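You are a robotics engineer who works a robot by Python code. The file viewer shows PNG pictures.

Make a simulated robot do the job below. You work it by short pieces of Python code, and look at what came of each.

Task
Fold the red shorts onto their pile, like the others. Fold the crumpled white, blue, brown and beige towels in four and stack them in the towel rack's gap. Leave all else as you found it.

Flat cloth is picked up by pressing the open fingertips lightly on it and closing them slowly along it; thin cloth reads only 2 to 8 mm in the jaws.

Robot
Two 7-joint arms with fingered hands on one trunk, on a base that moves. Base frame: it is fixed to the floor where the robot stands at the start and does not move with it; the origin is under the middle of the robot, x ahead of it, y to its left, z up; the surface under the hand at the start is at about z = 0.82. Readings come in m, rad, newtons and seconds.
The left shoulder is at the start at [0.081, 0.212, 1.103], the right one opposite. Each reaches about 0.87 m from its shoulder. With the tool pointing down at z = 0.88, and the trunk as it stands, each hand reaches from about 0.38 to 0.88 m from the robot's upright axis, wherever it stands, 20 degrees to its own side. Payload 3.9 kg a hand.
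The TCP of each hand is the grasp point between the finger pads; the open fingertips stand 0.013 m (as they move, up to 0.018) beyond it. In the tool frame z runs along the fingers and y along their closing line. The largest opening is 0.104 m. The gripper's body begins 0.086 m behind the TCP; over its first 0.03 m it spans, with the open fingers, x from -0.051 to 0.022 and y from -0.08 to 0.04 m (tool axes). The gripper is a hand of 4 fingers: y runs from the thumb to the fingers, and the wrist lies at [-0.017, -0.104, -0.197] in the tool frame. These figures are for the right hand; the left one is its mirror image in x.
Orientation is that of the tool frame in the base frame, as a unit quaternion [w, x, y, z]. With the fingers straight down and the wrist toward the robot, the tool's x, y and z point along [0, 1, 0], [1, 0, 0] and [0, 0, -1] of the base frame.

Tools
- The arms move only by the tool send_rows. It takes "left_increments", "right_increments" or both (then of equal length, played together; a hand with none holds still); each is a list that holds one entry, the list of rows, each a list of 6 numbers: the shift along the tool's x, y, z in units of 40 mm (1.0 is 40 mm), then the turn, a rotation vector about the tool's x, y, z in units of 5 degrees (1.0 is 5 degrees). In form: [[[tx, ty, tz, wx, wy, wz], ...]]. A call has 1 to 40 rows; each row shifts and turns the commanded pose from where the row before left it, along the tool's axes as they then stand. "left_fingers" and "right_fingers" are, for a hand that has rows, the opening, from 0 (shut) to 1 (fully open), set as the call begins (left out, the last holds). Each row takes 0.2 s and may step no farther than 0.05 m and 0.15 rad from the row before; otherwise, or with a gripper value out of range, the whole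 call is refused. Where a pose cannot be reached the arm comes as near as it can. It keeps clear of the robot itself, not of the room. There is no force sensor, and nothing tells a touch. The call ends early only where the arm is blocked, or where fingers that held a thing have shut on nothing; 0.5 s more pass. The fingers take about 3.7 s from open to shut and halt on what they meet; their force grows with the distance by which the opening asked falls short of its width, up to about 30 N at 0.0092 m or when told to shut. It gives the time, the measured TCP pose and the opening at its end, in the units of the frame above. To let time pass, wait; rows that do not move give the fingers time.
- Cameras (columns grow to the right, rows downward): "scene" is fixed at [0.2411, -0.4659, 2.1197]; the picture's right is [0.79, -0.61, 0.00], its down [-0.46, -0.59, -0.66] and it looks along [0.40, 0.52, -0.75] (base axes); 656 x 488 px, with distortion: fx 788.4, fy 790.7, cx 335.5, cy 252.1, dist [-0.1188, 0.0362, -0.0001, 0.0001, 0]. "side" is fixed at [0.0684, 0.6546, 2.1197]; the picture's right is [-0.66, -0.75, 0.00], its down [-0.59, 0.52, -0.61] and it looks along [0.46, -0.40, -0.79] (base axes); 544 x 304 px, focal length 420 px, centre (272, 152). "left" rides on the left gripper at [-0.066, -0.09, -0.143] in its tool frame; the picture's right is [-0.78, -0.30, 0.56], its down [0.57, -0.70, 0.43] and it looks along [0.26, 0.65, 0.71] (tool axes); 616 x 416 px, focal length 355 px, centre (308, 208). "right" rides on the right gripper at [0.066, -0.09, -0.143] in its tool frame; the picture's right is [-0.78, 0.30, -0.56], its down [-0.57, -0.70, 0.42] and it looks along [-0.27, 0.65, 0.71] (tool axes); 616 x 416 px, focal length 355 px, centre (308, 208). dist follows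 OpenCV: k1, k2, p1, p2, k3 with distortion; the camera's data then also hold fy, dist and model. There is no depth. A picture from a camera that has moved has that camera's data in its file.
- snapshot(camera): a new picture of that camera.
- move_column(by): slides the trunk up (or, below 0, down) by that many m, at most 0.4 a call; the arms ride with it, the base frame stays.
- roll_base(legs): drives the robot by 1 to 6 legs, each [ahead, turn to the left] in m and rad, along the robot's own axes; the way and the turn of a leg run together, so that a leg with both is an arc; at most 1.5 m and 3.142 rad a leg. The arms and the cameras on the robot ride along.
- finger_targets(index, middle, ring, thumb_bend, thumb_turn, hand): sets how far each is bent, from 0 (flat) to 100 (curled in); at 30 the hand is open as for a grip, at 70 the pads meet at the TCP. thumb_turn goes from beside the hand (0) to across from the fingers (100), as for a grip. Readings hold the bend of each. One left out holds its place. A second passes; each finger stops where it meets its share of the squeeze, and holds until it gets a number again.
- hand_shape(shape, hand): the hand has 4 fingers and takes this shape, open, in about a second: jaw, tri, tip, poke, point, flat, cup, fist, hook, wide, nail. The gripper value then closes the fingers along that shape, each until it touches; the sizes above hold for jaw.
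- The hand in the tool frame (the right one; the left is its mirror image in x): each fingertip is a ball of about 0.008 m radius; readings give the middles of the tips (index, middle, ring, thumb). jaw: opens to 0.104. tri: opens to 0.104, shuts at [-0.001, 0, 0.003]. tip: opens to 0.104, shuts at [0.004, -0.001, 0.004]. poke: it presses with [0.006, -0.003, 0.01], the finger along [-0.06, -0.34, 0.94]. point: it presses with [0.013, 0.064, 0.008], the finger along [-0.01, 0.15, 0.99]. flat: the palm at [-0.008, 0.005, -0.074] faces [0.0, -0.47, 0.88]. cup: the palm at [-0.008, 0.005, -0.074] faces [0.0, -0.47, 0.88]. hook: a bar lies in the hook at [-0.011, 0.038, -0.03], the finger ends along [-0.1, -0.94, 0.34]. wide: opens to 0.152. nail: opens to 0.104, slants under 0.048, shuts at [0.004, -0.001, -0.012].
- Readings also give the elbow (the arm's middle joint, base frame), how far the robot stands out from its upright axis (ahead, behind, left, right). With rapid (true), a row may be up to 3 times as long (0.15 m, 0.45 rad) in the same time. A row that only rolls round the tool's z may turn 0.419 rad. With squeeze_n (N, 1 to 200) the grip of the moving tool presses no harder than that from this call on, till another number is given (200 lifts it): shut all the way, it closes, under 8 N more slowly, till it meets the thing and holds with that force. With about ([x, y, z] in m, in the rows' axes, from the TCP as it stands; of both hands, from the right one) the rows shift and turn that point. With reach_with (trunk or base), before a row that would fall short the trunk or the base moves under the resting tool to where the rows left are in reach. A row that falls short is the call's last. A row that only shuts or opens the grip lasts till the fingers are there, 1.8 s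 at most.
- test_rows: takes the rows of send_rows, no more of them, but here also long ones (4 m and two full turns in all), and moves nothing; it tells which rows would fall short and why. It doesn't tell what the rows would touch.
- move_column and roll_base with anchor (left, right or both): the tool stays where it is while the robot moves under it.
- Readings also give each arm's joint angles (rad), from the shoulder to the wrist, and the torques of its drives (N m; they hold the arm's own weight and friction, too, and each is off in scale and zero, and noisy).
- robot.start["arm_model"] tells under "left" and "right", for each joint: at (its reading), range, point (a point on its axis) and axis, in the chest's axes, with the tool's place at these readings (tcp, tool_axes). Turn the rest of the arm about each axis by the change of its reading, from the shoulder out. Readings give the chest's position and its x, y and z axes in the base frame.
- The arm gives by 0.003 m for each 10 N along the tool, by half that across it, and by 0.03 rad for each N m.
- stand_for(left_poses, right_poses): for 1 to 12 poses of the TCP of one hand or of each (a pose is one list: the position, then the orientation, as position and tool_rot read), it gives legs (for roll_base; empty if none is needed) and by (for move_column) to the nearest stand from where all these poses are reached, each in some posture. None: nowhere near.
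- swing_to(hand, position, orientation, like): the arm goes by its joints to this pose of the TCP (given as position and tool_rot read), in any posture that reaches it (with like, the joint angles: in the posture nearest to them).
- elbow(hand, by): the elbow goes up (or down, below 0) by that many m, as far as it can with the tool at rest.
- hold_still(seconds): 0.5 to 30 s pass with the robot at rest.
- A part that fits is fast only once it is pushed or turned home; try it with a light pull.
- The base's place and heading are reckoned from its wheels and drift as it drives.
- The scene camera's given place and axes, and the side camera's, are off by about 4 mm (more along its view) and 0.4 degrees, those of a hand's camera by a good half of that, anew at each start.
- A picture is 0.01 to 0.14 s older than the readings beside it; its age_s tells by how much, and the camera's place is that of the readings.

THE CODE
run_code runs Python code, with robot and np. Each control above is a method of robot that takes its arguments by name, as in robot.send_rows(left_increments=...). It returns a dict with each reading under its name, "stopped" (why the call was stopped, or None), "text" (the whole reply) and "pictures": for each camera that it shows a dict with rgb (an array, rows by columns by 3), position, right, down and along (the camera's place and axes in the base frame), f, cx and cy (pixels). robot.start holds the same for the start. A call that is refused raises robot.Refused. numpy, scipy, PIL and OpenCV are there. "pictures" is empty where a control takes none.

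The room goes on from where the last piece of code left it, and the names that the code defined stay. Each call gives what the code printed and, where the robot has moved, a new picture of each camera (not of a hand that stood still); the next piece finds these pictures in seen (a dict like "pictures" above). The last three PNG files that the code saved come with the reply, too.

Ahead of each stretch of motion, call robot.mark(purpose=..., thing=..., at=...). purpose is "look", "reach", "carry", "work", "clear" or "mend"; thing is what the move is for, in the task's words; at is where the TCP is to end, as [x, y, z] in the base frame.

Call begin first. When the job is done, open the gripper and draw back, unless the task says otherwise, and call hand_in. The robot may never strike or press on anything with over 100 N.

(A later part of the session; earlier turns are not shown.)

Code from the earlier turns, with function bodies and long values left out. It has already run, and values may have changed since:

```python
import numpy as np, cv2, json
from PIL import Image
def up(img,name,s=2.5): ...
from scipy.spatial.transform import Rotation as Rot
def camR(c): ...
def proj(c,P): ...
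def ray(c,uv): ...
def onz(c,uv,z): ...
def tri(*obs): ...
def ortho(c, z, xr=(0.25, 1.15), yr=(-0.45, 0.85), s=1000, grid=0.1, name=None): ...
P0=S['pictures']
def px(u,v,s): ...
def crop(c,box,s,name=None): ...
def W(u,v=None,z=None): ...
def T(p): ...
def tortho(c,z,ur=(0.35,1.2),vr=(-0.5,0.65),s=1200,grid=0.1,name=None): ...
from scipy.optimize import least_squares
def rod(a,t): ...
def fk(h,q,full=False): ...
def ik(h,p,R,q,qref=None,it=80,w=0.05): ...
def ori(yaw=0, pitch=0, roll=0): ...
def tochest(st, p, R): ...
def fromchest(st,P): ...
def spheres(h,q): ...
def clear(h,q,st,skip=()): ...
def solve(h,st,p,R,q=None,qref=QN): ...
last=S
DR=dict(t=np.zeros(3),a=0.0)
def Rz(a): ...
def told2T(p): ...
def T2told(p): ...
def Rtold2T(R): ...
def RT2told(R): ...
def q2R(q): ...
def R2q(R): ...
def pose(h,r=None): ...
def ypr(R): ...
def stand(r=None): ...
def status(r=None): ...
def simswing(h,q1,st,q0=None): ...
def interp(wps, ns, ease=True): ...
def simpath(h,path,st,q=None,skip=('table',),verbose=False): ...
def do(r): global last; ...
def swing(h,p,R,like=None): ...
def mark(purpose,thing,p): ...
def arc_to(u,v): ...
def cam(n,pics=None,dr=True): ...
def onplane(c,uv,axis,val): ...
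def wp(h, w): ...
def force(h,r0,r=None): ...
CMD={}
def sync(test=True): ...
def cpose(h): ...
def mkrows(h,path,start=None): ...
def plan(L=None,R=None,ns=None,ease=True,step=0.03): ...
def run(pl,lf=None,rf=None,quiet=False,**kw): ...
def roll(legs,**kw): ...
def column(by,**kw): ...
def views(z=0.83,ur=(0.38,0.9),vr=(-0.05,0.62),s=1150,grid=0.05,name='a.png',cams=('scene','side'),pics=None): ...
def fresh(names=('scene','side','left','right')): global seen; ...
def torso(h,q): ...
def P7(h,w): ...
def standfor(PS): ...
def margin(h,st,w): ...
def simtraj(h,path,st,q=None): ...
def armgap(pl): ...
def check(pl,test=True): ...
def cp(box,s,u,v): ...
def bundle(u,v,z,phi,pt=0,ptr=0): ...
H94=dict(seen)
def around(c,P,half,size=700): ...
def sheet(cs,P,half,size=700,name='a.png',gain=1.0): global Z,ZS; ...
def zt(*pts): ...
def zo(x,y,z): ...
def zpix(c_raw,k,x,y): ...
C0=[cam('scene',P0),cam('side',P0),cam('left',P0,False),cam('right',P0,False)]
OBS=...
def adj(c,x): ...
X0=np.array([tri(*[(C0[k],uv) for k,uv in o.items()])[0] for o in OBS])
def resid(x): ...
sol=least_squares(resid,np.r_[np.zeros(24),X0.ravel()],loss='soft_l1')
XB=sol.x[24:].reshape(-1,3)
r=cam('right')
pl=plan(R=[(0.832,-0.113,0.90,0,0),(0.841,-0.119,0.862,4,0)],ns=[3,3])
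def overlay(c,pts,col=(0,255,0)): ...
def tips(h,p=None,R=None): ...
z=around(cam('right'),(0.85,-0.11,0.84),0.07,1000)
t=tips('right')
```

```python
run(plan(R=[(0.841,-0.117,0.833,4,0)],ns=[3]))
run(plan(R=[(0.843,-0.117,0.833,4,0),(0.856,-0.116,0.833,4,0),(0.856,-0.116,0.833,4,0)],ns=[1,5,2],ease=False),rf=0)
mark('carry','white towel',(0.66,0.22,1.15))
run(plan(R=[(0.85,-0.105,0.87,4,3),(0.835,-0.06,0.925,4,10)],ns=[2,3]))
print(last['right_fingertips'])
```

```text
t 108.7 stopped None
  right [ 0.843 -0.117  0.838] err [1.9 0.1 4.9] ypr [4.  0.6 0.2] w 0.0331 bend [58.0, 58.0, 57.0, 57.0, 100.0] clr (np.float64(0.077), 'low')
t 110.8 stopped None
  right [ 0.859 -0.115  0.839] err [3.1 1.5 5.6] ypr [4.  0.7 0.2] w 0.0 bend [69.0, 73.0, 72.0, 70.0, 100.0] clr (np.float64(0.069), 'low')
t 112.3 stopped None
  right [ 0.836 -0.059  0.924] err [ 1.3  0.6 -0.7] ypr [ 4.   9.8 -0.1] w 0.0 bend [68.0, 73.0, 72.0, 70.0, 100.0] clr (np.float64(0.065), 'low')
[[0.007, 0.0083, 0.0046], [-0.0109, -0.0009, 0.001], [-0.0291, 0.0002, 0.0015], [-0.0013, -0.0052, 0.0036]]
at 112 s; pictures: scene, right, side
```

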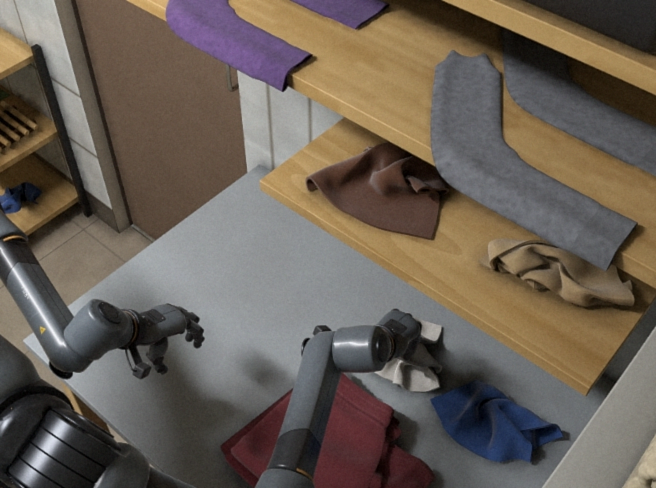

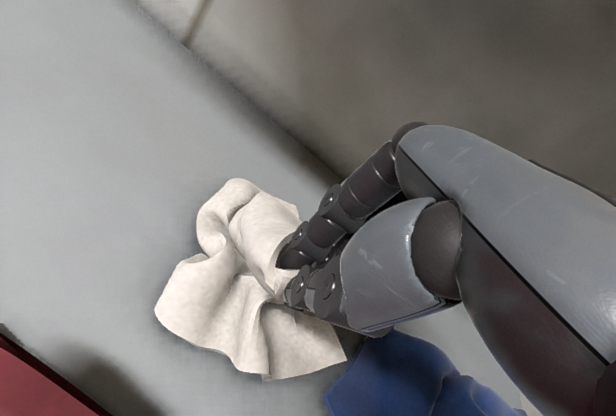

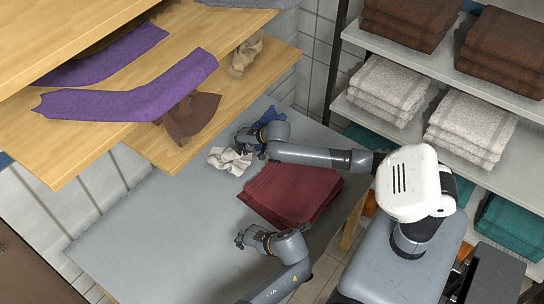

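```python
pl=plan(R=[(0.825,0.08,0.95,15,15),(0.79,0.22,1.0,28,20),(0.72,0.27,1.12,30,28),(0.69,0.25,1.19,30,32)],L=[(0.57,0.34,0.97,-10,12),(0.58,0.45,0.98,-25,20),(0.58,0.49,0.99,-35,28),(0.58,0.50,0.99,-38,30)],ns=[5,5,5,3])
if check(pl): run(pl,lf=0.7)
```

```text
left 18 rows; max step 0.028 0.064 [ 1.79  1.7  -2.54  1.96 -2.06 -0.61  2.97] err 0.1796 clr 0.228 ('low', 19, 0)
right 18 rows; max step 0.034 0.058 [ 0.43  0.38 -0.68  2.29  0.01 -1.24  0.6 ] err 0.0 clr 0.019 ('low', 19, 11)
arm gap 0.184 13 [20, 21]
every row is in reach

t 117.4 stopped None
  left [0.579 0.499 0.99 ] err [-0.7 -0.9 -0.2] ypr [-37.8  29.8  -0.1] w 0.0714 bend [42.0, 42.0, 42.0, 43.0, 99.0] clr (np.float64(0.331), 'low')
  right [0.69 0.25 1.19] err [ 0.3 -0.2 -0.3] ypr [29.9 32.1  0.5] w 0.0 bend [68.0, 73.0, 72.0, 70.0, 100.0] clr (np.float64(0.143), 'low')
at 118 s; pictures: scene, right, left, side
```

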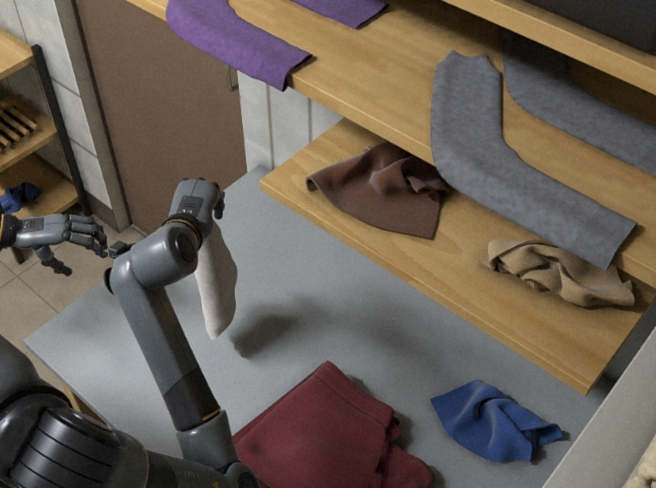

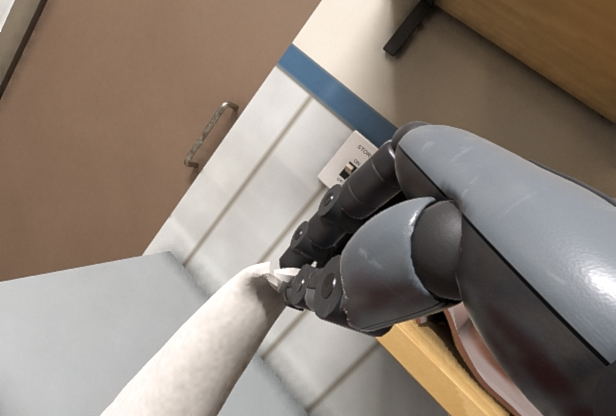

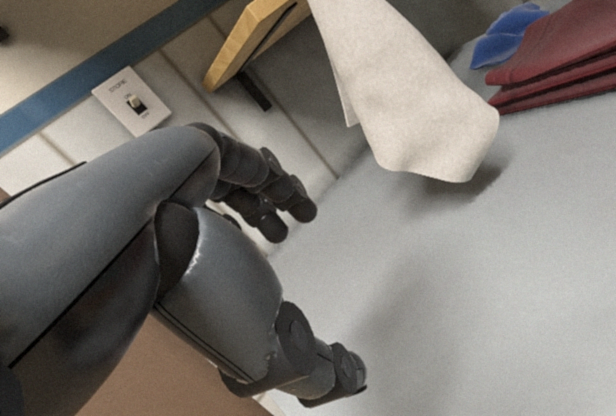

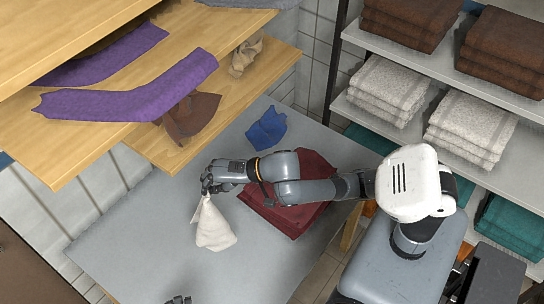

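```python
status()
sheet([cam('scene'),cam('side'),cam('left'),cam('right')],(0.70,0.25,1.0),0.2)
```

```text
t 117.4 stopped None stand [0.154 0.202 3.373 1.316] out [0.57, 0.24, 0.56, 0.37]
  left [0.579 0.499 0.99 ] ypr [-37.8  29.8  -0.1] w 0.0714 bend [42.0, 42.0, 42.0, 43.0, 99.0] q [-0.52  1.23 -0.19  2.   -0.44  0.33  1.27] clr (np.float64(0.331), 'low', 20)
  right [0.69 0.25 1.19] ypr [29.9 32.1  0.5] w 0.0 bend [68.0, 73.0, 72.0, 70.0, 100.0] q [ 0.42  0.37 -0.67  2.29  0.01 -1.24  0.59] clr (np.float64(0.143), 'low', 19)
at 118 s; pictures: a.png
```

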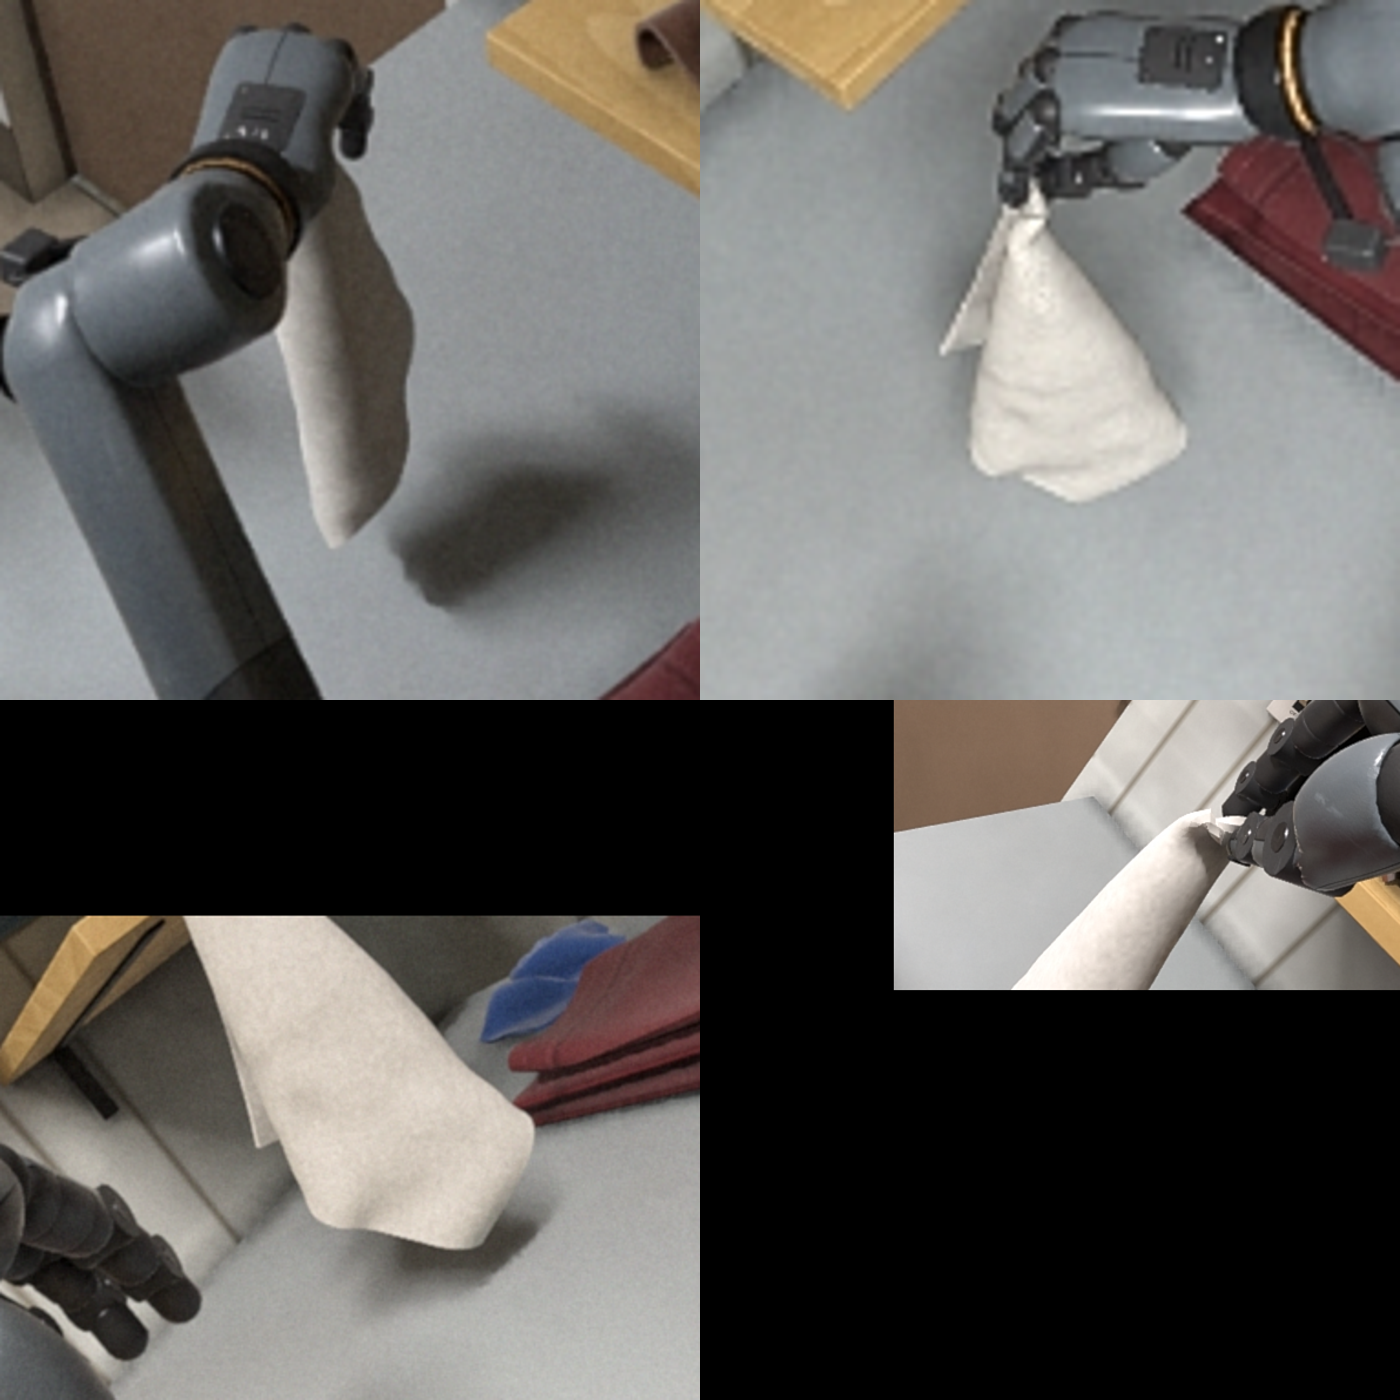

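```python
print('corner',zt((942,353),(257,1147)))
print('low edge pt',zt((982,343),(276,1139)))
print('bottom',zt((1083,501),(480,1246),(337,548)))
print('left lobe',zt((985,472),(330,1222)))
print('right lobe',zt((1185,437),(533,1125)))
```

```text
corner (array([0.764, 0.288, 0.984]), array([0.006, 0.006]))
low edge pt (array([0.756, 0.272, 0.98 ]), array([0.011, 0.011]))
bottom (array([0.68 , 0.261, 0.85 ]), array([0.007, 0.012, 0.017]))
left lobe (array([0.716, 0.314, 0.932]), array([0.006, 0.006]))
right lobe (array([0.646, 0.217, 0.906]), array([0.005, 0.005]))
at 118 s; pictures: none, as the robot has not moved
```

```python
mark('reach','white towel',(0.66,0.30,0.98))
roll([[-0.09,0]])
pl=plan(R=[(0.62,0.22,1.18,62,28)],L=[(0.58,0.46,1.0,-15,12,-22),(0.645,0.385,1.025,0,0,-45)],ns=[10]) if False else None
pl=plan(R=[(0.61,0.232,1.185,46,30),(0.62,0.22,1.18,62,28)],L=[(0.58,0.46,1.0,-17,13,-22),(0.65,0.385,1.03,0,0,-45)],ns=[6,6])
if check(pl): run(pl,lf=0.55)
status()
fresh(); sheet([cam('scene'),cam('side'),cam('left'),cam('right')],(0.65,0.27,1.0),0.17)
```

```text
t 119.5 stopped None stand [0.065 0.195 3.333 1.316] out [0.57, 0.24, 0.56, 0.37]
  left [0.49  0.492 0.99 ] ypr [-37.8  30.   -0.1] w 0.0714 bend [42.0, 42.0, 42.0, 43.0, 99.0] q [-0.52  1.23 -0.19  2.   -0.44  0.34  1.26] clr (np.float64(0.395), 'low', 19)
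  right [0.602 0.242 1.189] ypr [30.  31.9  0. ] w 0.0 bend [68.0, 73.0, 72.0, 70.0, 100.0] q [ 0.42  0.37 -0.67  2.28  0.01 -1.24  0.59] clr (np.float64(0.199), 'sock', 19)
left 12 rows; max step 0.022 0.105 [ 0.96  1.34 -1.51  1.72 -0.18  0.16  2.55] err 0.0002 clr 0.206 ('low', 20, 11)
right 12 rows; max step 0.003 0.057 [ 0.52  0.64 -0.41  2.16  1.04 -1.03 -0.03] err 0.0 clr 0.174 ('sock', 15, 11)
arm gap 0.189 11 [21, 20]
every row is in reach

t 122.7 stopped None
  left [0.651 0.385 1.03 ] err [ 0.6 -0.3 -0.5] ypr [  0.1  -0.  -44.9] w 0.0566 bend [48.0, 48.0, 48.0, 49.0, 99.0] clr (np.float64(0.205), 'low')
  right [0.621 0.22  1.18 ] err [ 0.6 -0.1  0.3] ypr [61.8 28.   0.3] w 0.0 bend [68.0, 73.0, 72.0, 70.0, 100.0] clr (np.float64(0.174), 'sock')
t 122.7 stopped None stand [0.064 0.195 3.339 1.316] out [0.67, 0.24, 0.55, 0.44]
  left [0.651 0.385 1.03 ] ypr [  0.1  -0.  -44.9] w 0.0566 bend [48.0, 48.0, 48.0, 49.0, 99.0] q [ 0.98  1.34 -1.53  1.72 -0.16  0.16  2.53] clr (np.float64(0.205), 'low', 20)
  right [0.621 0.22  1.18 ] ypr [61.8 28.   0.3] w 0.0 bend [68.0, 73.0, 72.0, 70.0, 100.0] q [ 0.52  0.64 -0.4   2.16  1.04 -1.03 -0.03] clr (np.float64(0.174), 'sock', 15)
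at 123 s; pictures: scene, right, left, side, a.png
```

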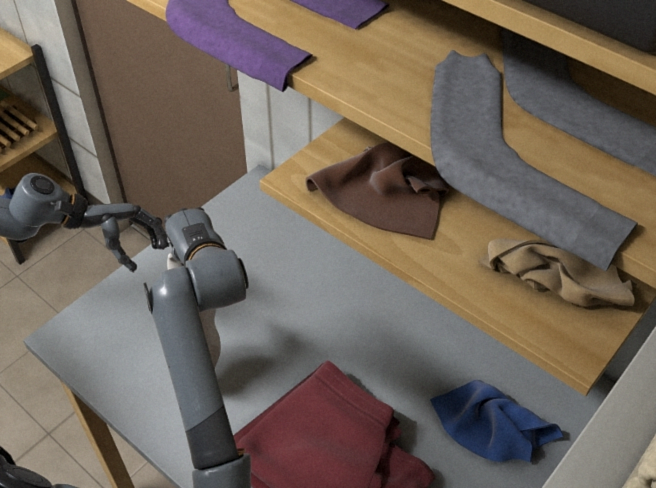

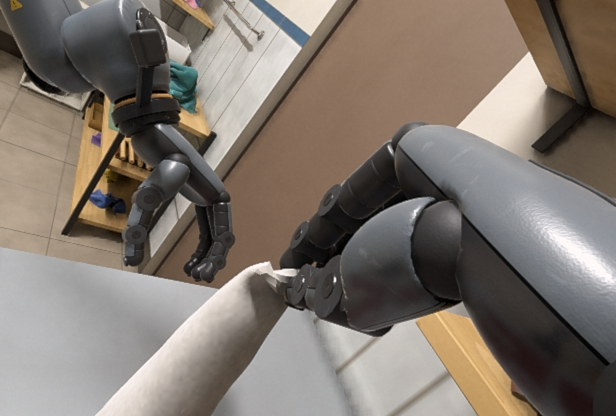

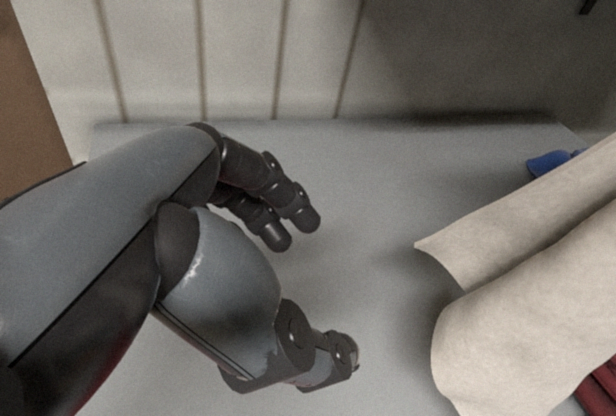

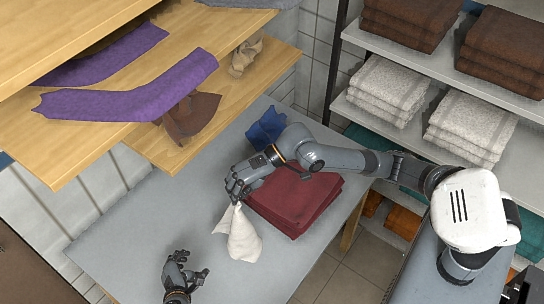

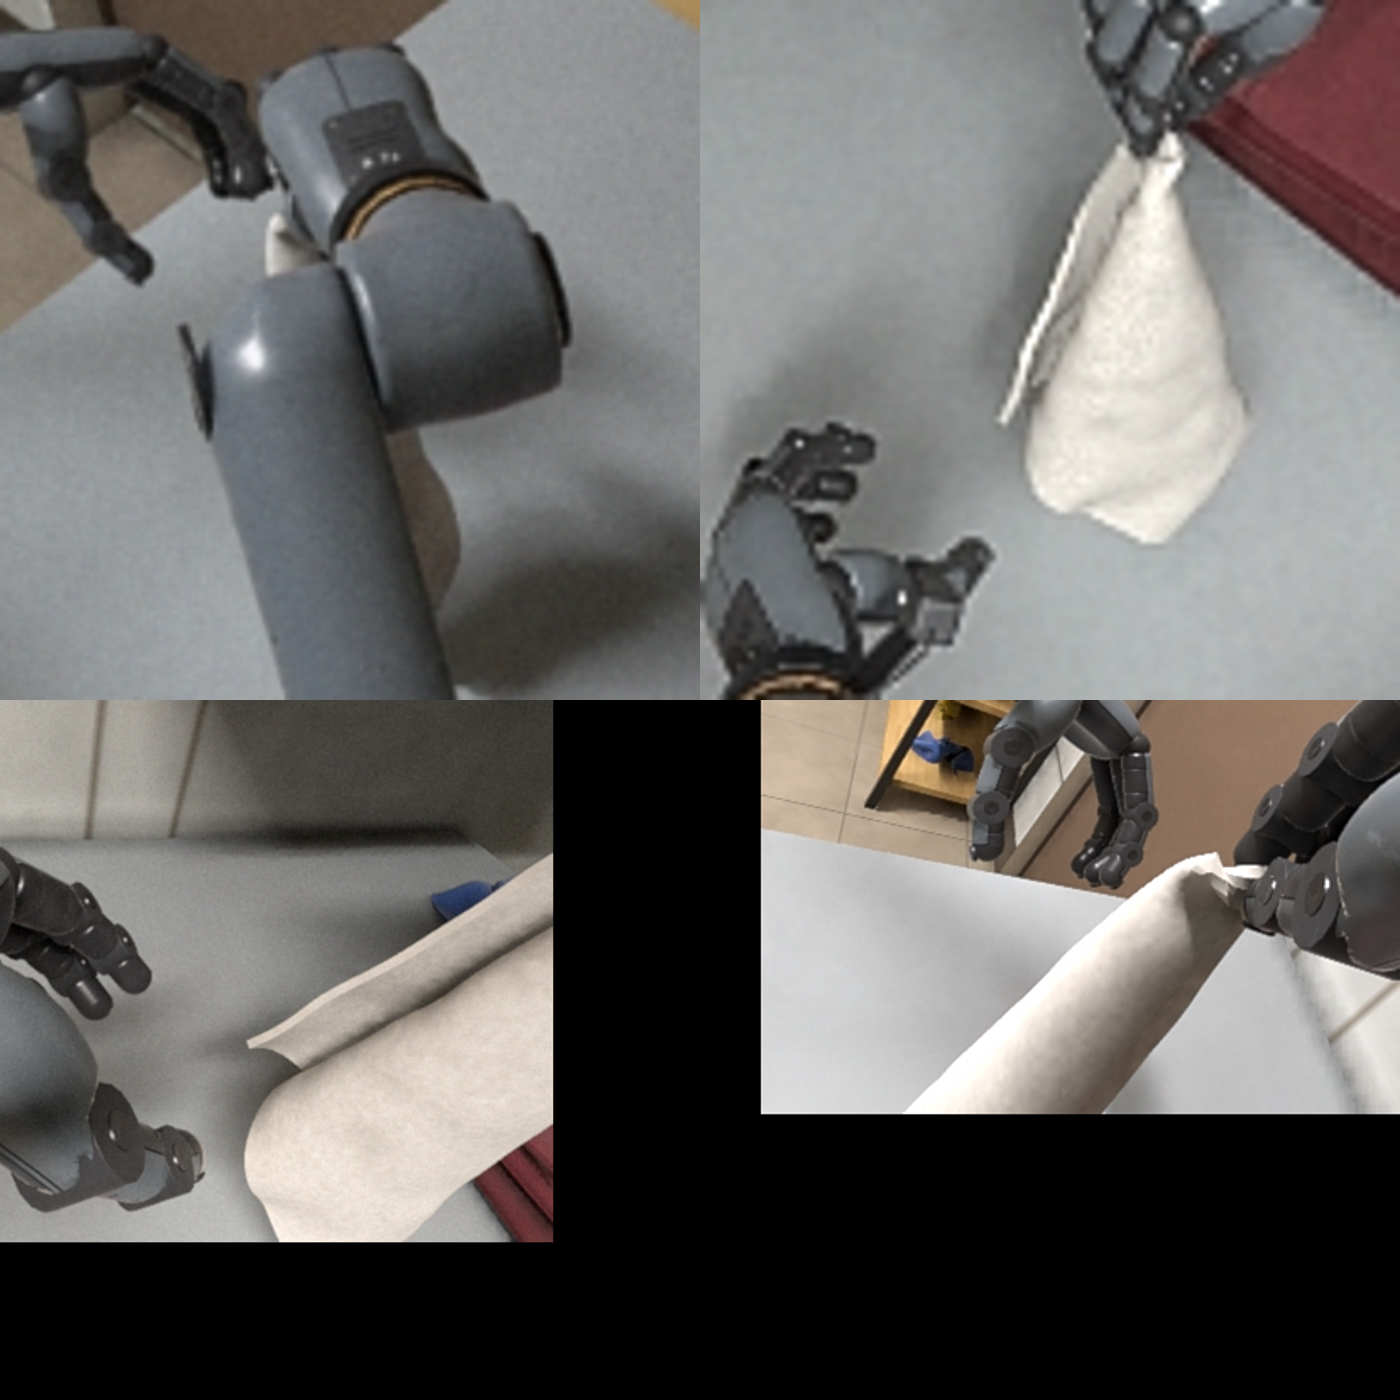

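```python
print('corner',zt((1003,423),(249,1044)))
print('lower edge',zt((1045,380),(300,1068)))
print('lobe',zt((1050,508),(262,1190)))
print('tips',tips('left'))
for k in (0,1): print(proj(Z[k],tips('left'))+[700*k,0])
print('thumb',zt((135,265),(975,553)),'index',zt((255,180),(858,443)))
print('edge pt',[ (z_,zo(1075,228,z_)) for z_ in (1.08,1.1,1.12)])
```

```text
corner (array([0.659, 0.314, 0.994]), array([0.008, 0.008]))
lower edge (array([0.664, 0.272, 0.961]), array([0.002, 0.002]))
lobe (array([0.616, 0.321, 0.954]), array([0.003, 0.003]))
tips [[0.687 0.375 1.034]
 [0.687 0.39  1.019]
 [0.687 0.408 1.006]
 [0.614 0.382 1.027]]
[[258.64  160.844]
 [243.805 166.313]
 [224.365 166.253]
 [139.115 246.832]]
[[839.661 447.809]
 [822.46  485.657]
 [799.464 527.628]
 [950.552 557.942]]
thumb (array([0.605, 0.375, 1.028]), array([0.001, 0.001])) index (array([0.68 , 0.368, 1.033]), array([0.002, 0.002]))
edge pt [(1.08, array([0.654, 0.242, 1.08 ])), (1.1, array([0.646, 0.249, 1.1  ])), (1.12, array([0.637, 0.257, 1.12 ]))]
at 123 s; pictures: none, as the robot has not moved
```

```python
HO={'left':np.array([-0.008,-0.007,0.0]),'right':np.zeros(3)}
def pose(h,r=None):
    r=r or last; return told2T(np.array(r[h+'_position']))+HO[h],Rtold2T(q2R(r[h+'_tool_rot']))
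def cpose(h): return told2T(CMD[h][0])+HO[h],Rtold2T(CMD[h][1])
def run(pl,lf=None,rf=None,quiet=False,**kw):
    a={h+'_increments':[mkrows(h,p)] for h,p in pl.items()}
    if lf is not None: a['left_fingers']=float(lf)
    if rf is not None: a['right_fingers']=float(rf)
    r=do(robot.send_rows(**a,**kw))
    if r.get('stopped'): sync()
    else:
        for h,p in pl.items(): CMD[h]=(T2told(p[-1][0]-HO[h]),RT2told(p[-1][1]))
    if not quiet or r.get('stopped'):
        print('t',r['clock'],'stopped',r.get('stopped'))
        for h,p in pl.items():
            P,Rr=pose(h); q=np.array(r[h+'_joint angles']); c=clear(h,q,stand(),('table',)); print(' ',h,P.round(4),'err',((P-p[-1][0])*1000).round(1),'ypr',ypr(Rr).round(1),'w',r[h+'_width'],'bend',[int(b) for b in r[h+'_bend'][:4]],'q',q.round(1),'clr',float(c[0]),c[1])
    return r
_cam0=cam
def cam(n,pics=None,dr=True):
    c=_cam0(n,pics,dr)
    if dr and n in HO: c['position']=c['position']+HO[n]
    return c
sheet([cam('scene'),cam('side'),cam('left'),cam('right')],(0.65,0.27,1.0),0.17)
def showtips(name='b.png',half=0.07,size=500,cams=('scene','side')):
    rows=[]
    for h in ('left','right'):
        t=tips(h); rows.append(np.hstack([overlay(around(cam(n),t.mean(0),half,size),t)['rgb'] for n in cams]))
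    Image.fromarray(np.vstack(rows)).save(name)
showtips()
```

```text
at 123 s; pictures: a.png, b.png
```

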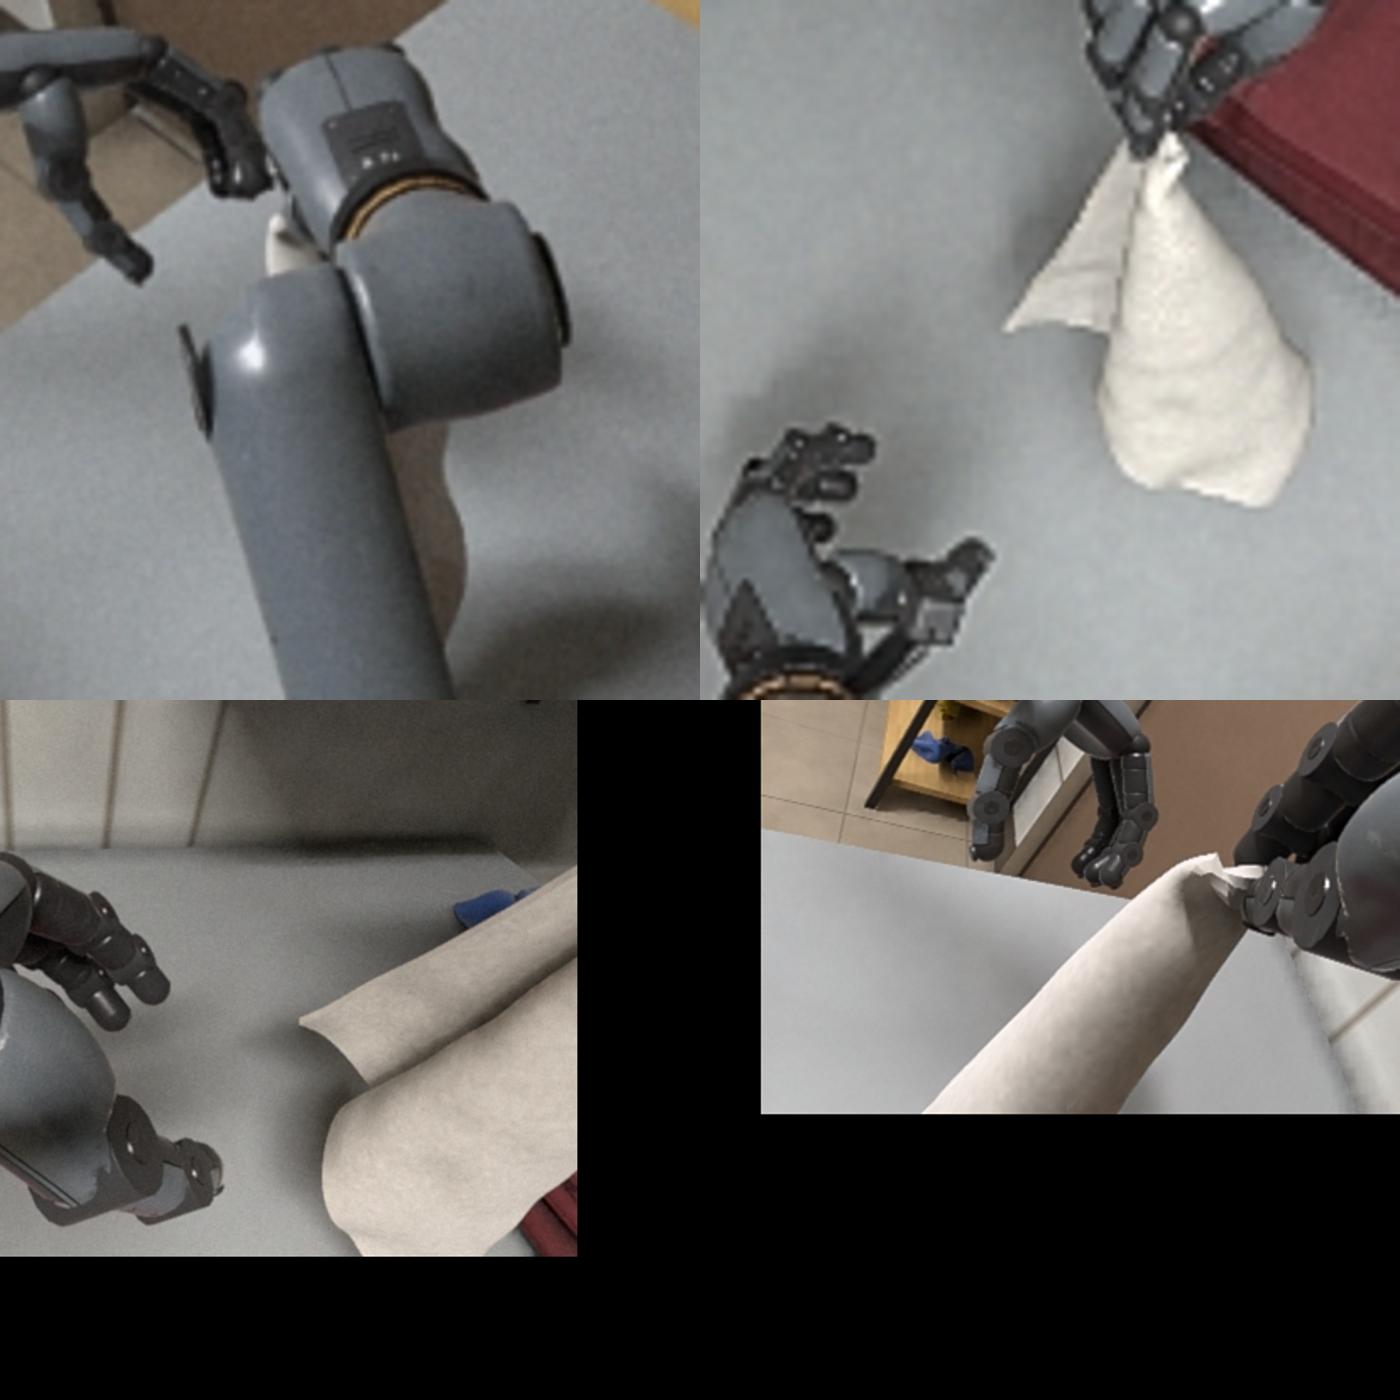

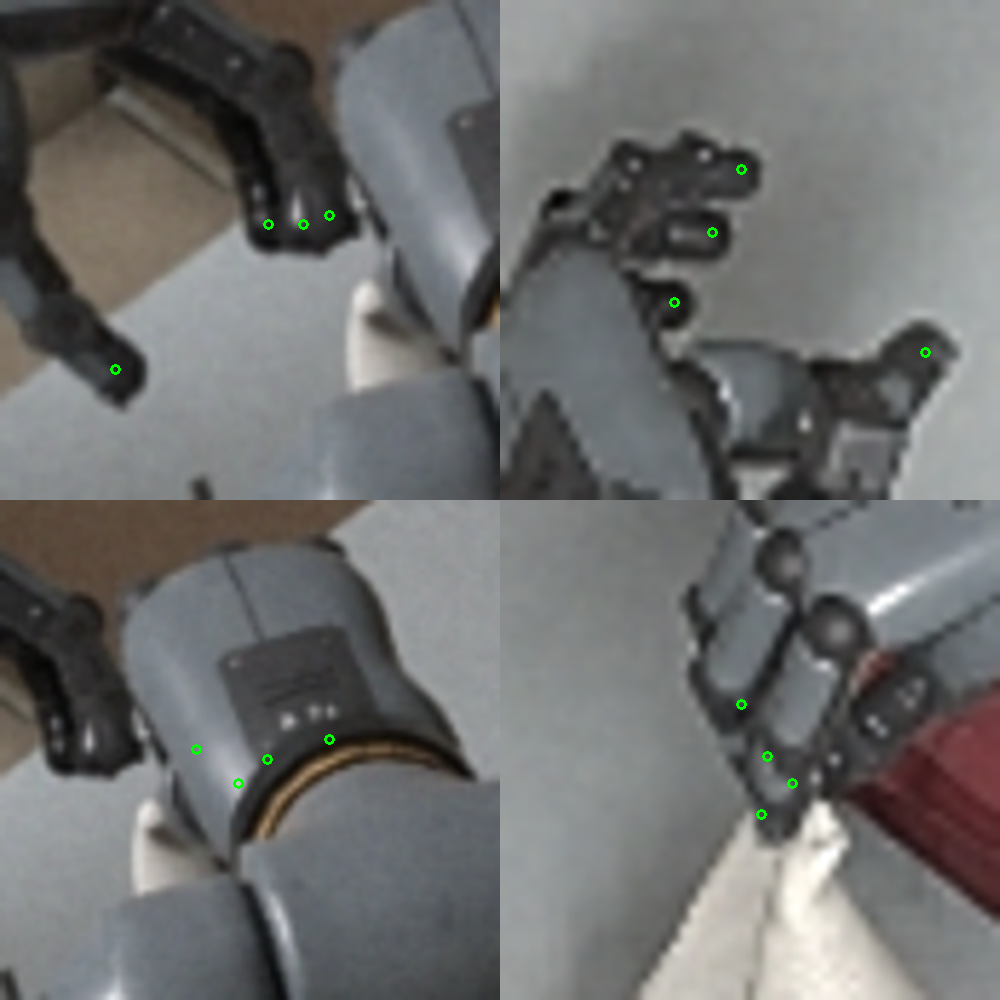

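```python
do(robot.hold_still(seconds=2.0))
fresh(); sheet([cam('side'),cam('left')],(0.65,0.27,1.0),0.13)
a=Image.open('a.png').copy(); fresh(('side','left')); sheet([cam('side'),cam('left')],(0.65,0.27,1.0),0.13,name='b.png')
```

```text
at 130 s; pictures: scene, side, a.png, b.png
```

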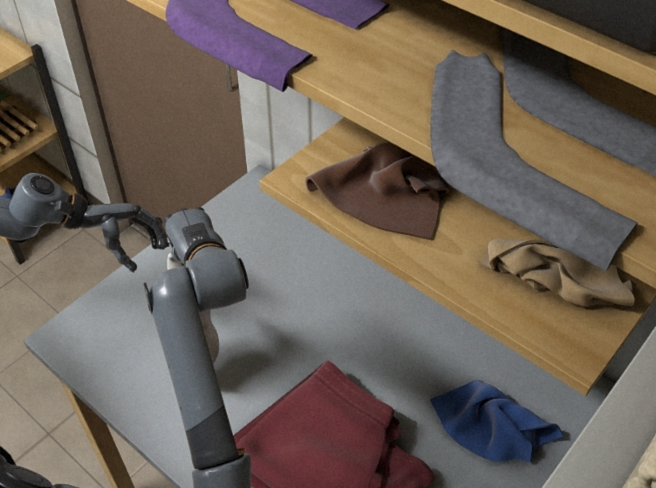

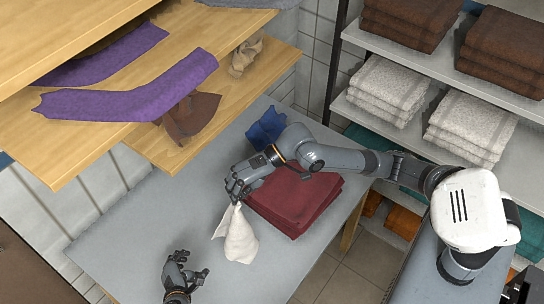

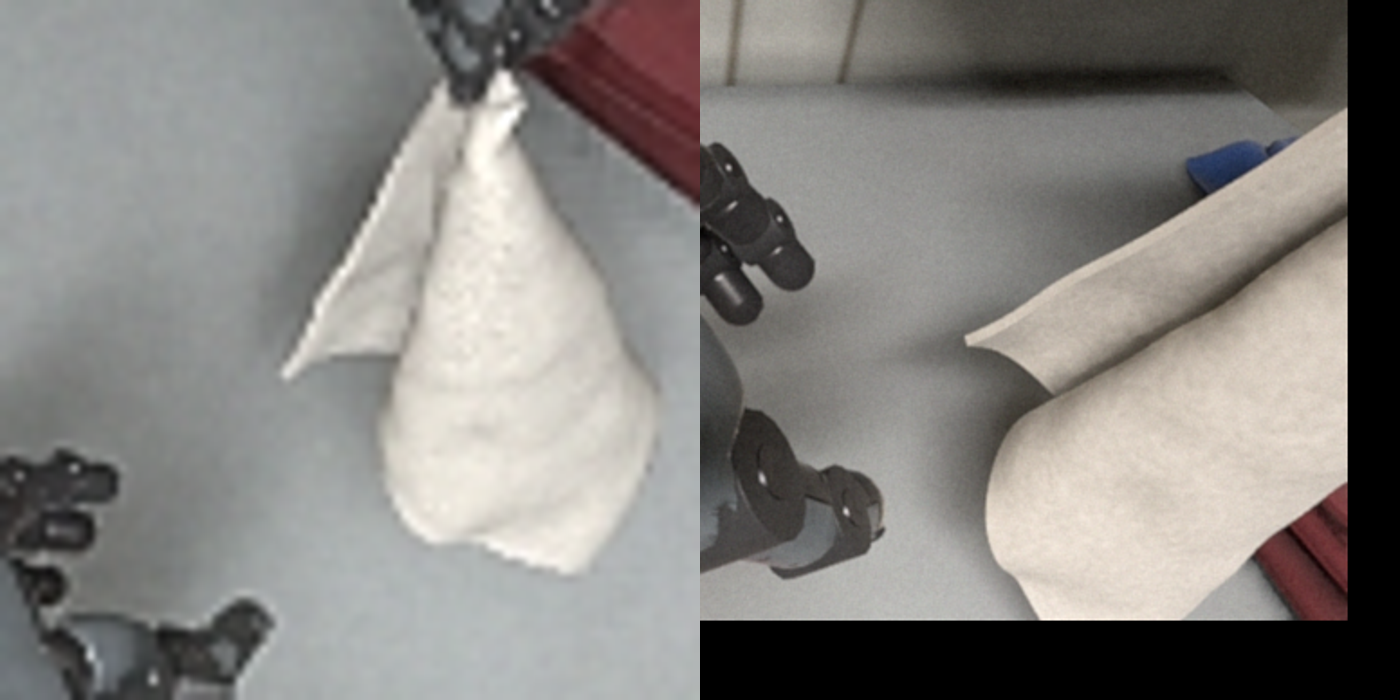

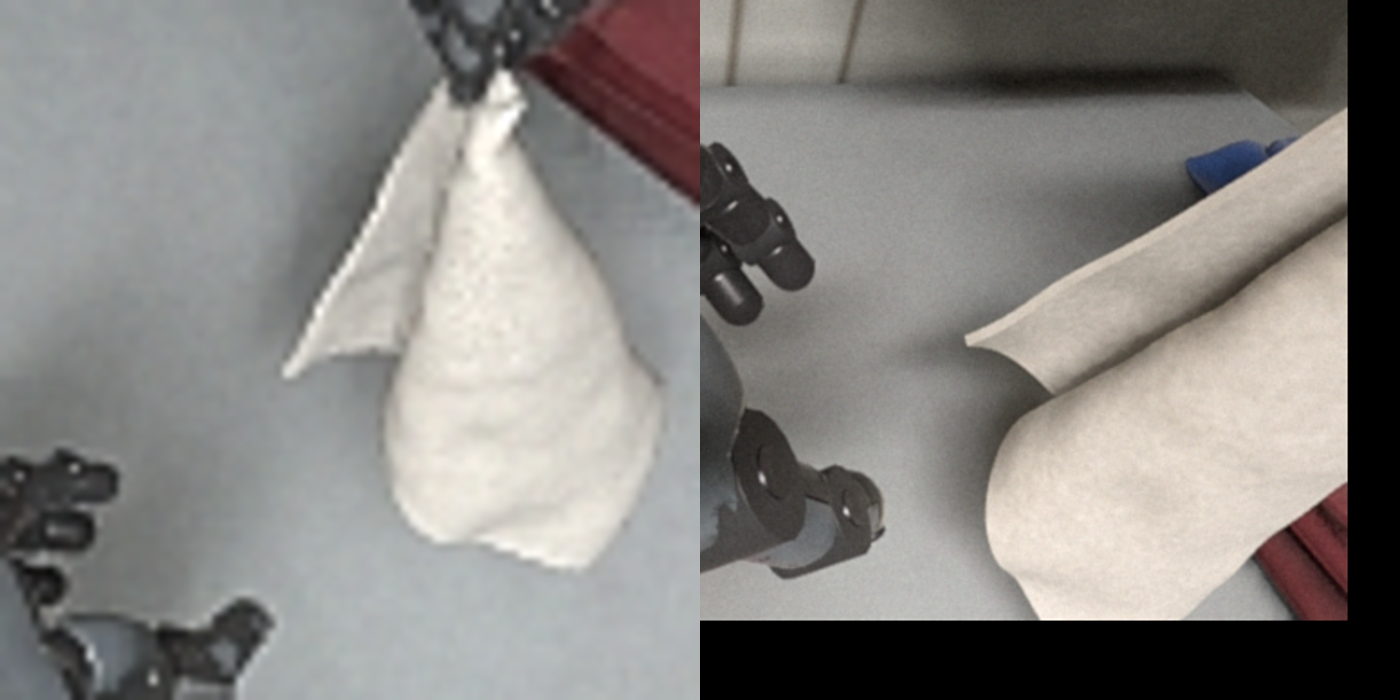

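```python
print('corner',zt((286,377),(967,341)))
print('lower edge',zt((385,355),(1052,392)))
print('lobe',zt((420,530),(1005,560)))
print(seen['side']['age_s'],seen['left']['age_s'],last['clock'])
for z_ in (1.02,1.03,1.04): print(zo(330,290,z_),zo(1080,270,z_))
```

```text
corner (array([0.676, 0.283, 0.976]), array([0.001, 0.001]))
lower edge (array([0.654, 0.251, 0.966]), array([0.003, 0.003]))
lobe (array([0.604, 0.293, 0.945]), array([0.004, 0.004]))
0.073 0.016 129.2
[0.669 0.261 1.02 ] [0.67  0.254 1.02 ]
[0.665 0.264 1.03 ] [0.663 0.265 1.03 ]
[0.661 0.267 1.04 ] [0.655 0.276 1.04 ]
at 130 s; pictures: none, as the robot has not moved
```

```python
Rg=ori(-22,0,-50); g=np.array([0.671,0.268,0.985]); pre=g-0.055*Rg[:,2]
mark('reach','white towel',g)
pl=plan(L=[(*pre,-20,0,-49),(*g,-22,0,-50)],ns=[4,4])
if check(pl): run(pl,lf=0.42)
fresh(('left','side')); sheet([cam('side'),cam('left')],g,0.08)
```

```text
left 8 rows; max step 0.025 0.114 [ 1.05  0.88 -1.58  1.24 -0.13  0.53  2.38] err 0.0001 clr 0.111 ('low', 20, 4)
arm gap 0.144 5 [21, 20]
every row is in reach

t 131.6 stopped None
  left [0.671 0.268 0.985] err [ 0.2 -0.1 -0. ] ypr [-22.3  -0.1 -49.9] w 0.0425 bend [53, 53, 53, 53] q [ 1.   0.9 -1.6  1.2 -0.2  0.6  2.4] clr 0.122 low
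at 132 s; pictures: scene, left, side, a.png
```

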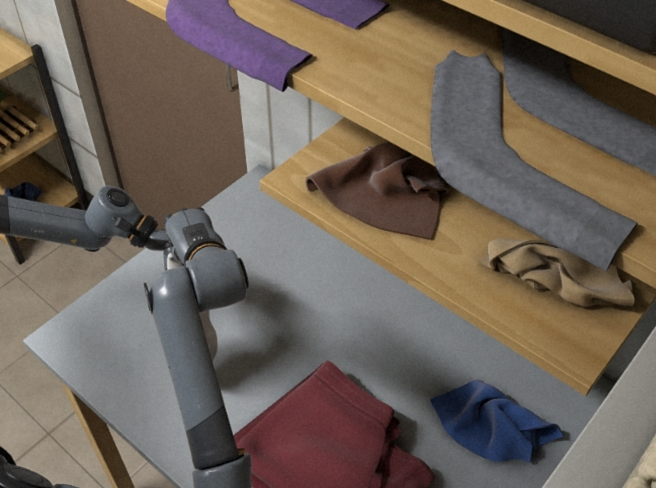

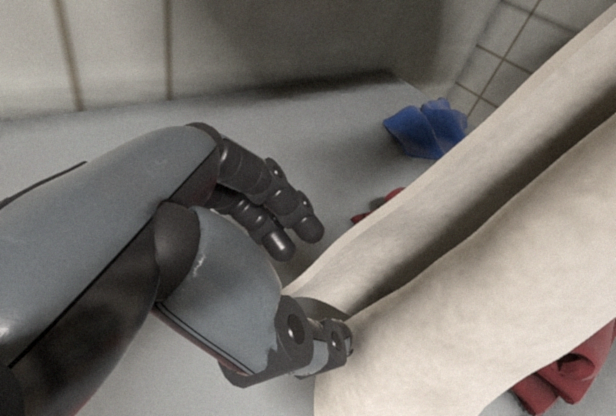

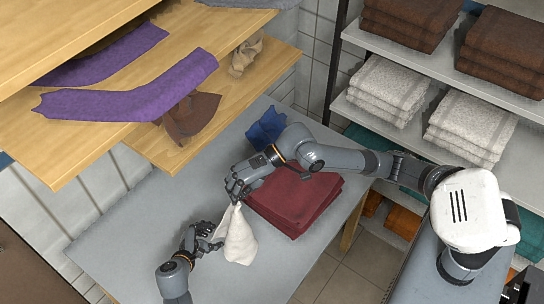

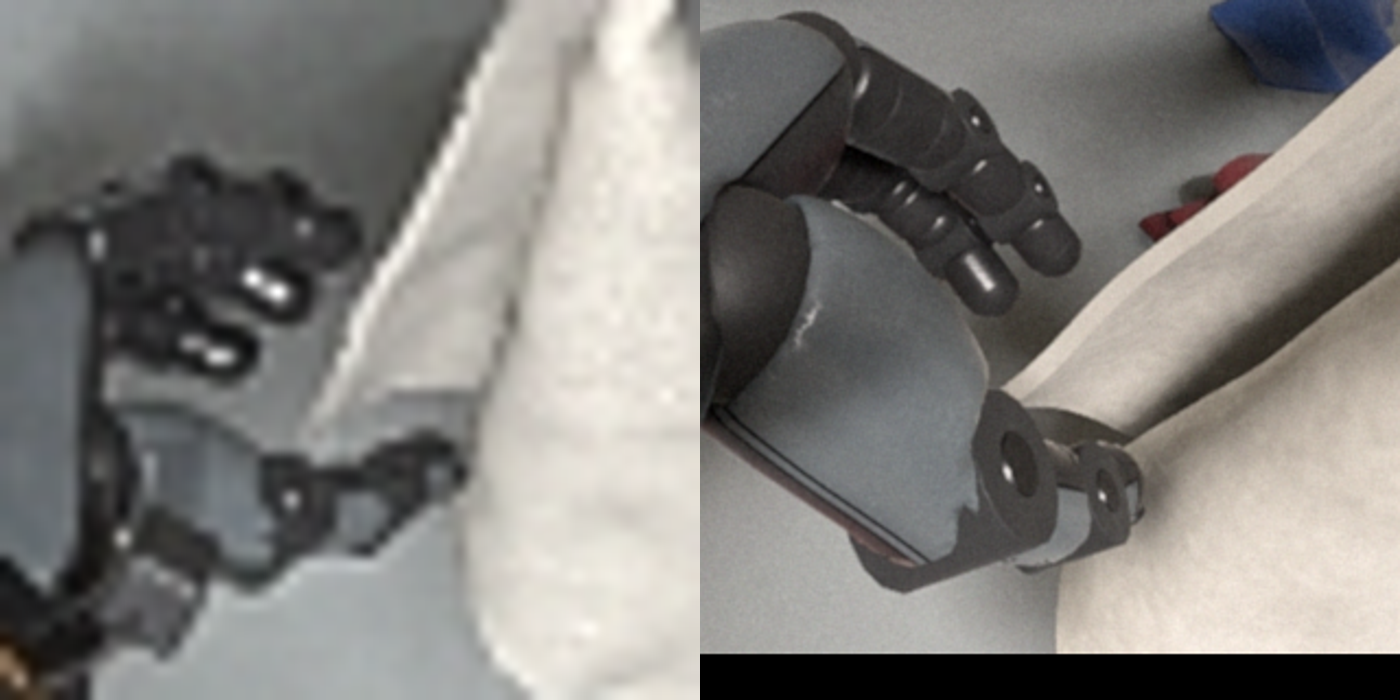

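```python
run(plan(L=[(0.669,0.262,0.984,-22,0,-50),(0.669,0.262,0.984,-22,0,-50)],ns=[2,6]),lf=0)
mark('work','white towel',(0.67,0.40,1.12))
pl=plan(L=[(0.675,0.34,1.03,-15,5,-30),(0.675,0.405,1.125,-10,15,-5)],R=[(0.645,0.21,1.165,62,22),(0.675,0.20,1.125,62,15)],ns=[6,7])
if check(pl): run(pl)
fresh(); sheet([cam('scene'),cam('side'),cam('left'),cam('right')],(0.675,0.3,1.02),0.2)
```

```text
t 134.8 stopped None
  left [0.669 0.262 0.983] err [ 0.4 -0.3 -0.8] ypr [-22.2  -0.1 -49.8] w 0.0 bend [69, 71, 71, 70] q [ 1.   0.9 -1.6  1.2 -0.2  0.6  2.4] clr 0.123 low
left 13 rows; max step 0.020 0.086 [ 2.1   1.28 -2.54  1.99  0.03 -0.29  2.24] err 0.0306 clr 0.124 ('low', 20, 0)
right 13 rows; max step 0.009 0.021 [ 0.69  0.64 -0.5   1.87  1.11 -1.14 -0.14] err 0.0001 clr 0.099 ('low', 19, 12)
arm gap 0.126 11 [20, 20]
every row is in reach

t 138.1 stopped None
  left [0.675 0.405 1.125] err [-0.  0.  0.] ypr [-9.9 15.  -4.5] w 0.0 bend [69, 72, 72, 70] q [ 2.1  1.3 -2.6  2.   0.  -0.3  2.3] clr 0.18 low
  right [0.676 0.201 1.125] err [ 0.6  0.5 -0.4] ypr [61.9 15.2  0.2] w 0.0 bend [68, 73, 72, 70] q [ 0.7  0.6 -0.5  1.9  1.1 -1.1 -0.1] clr 0.099 low
at 139 s; pictures: scene, right, left, side, a.png
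```

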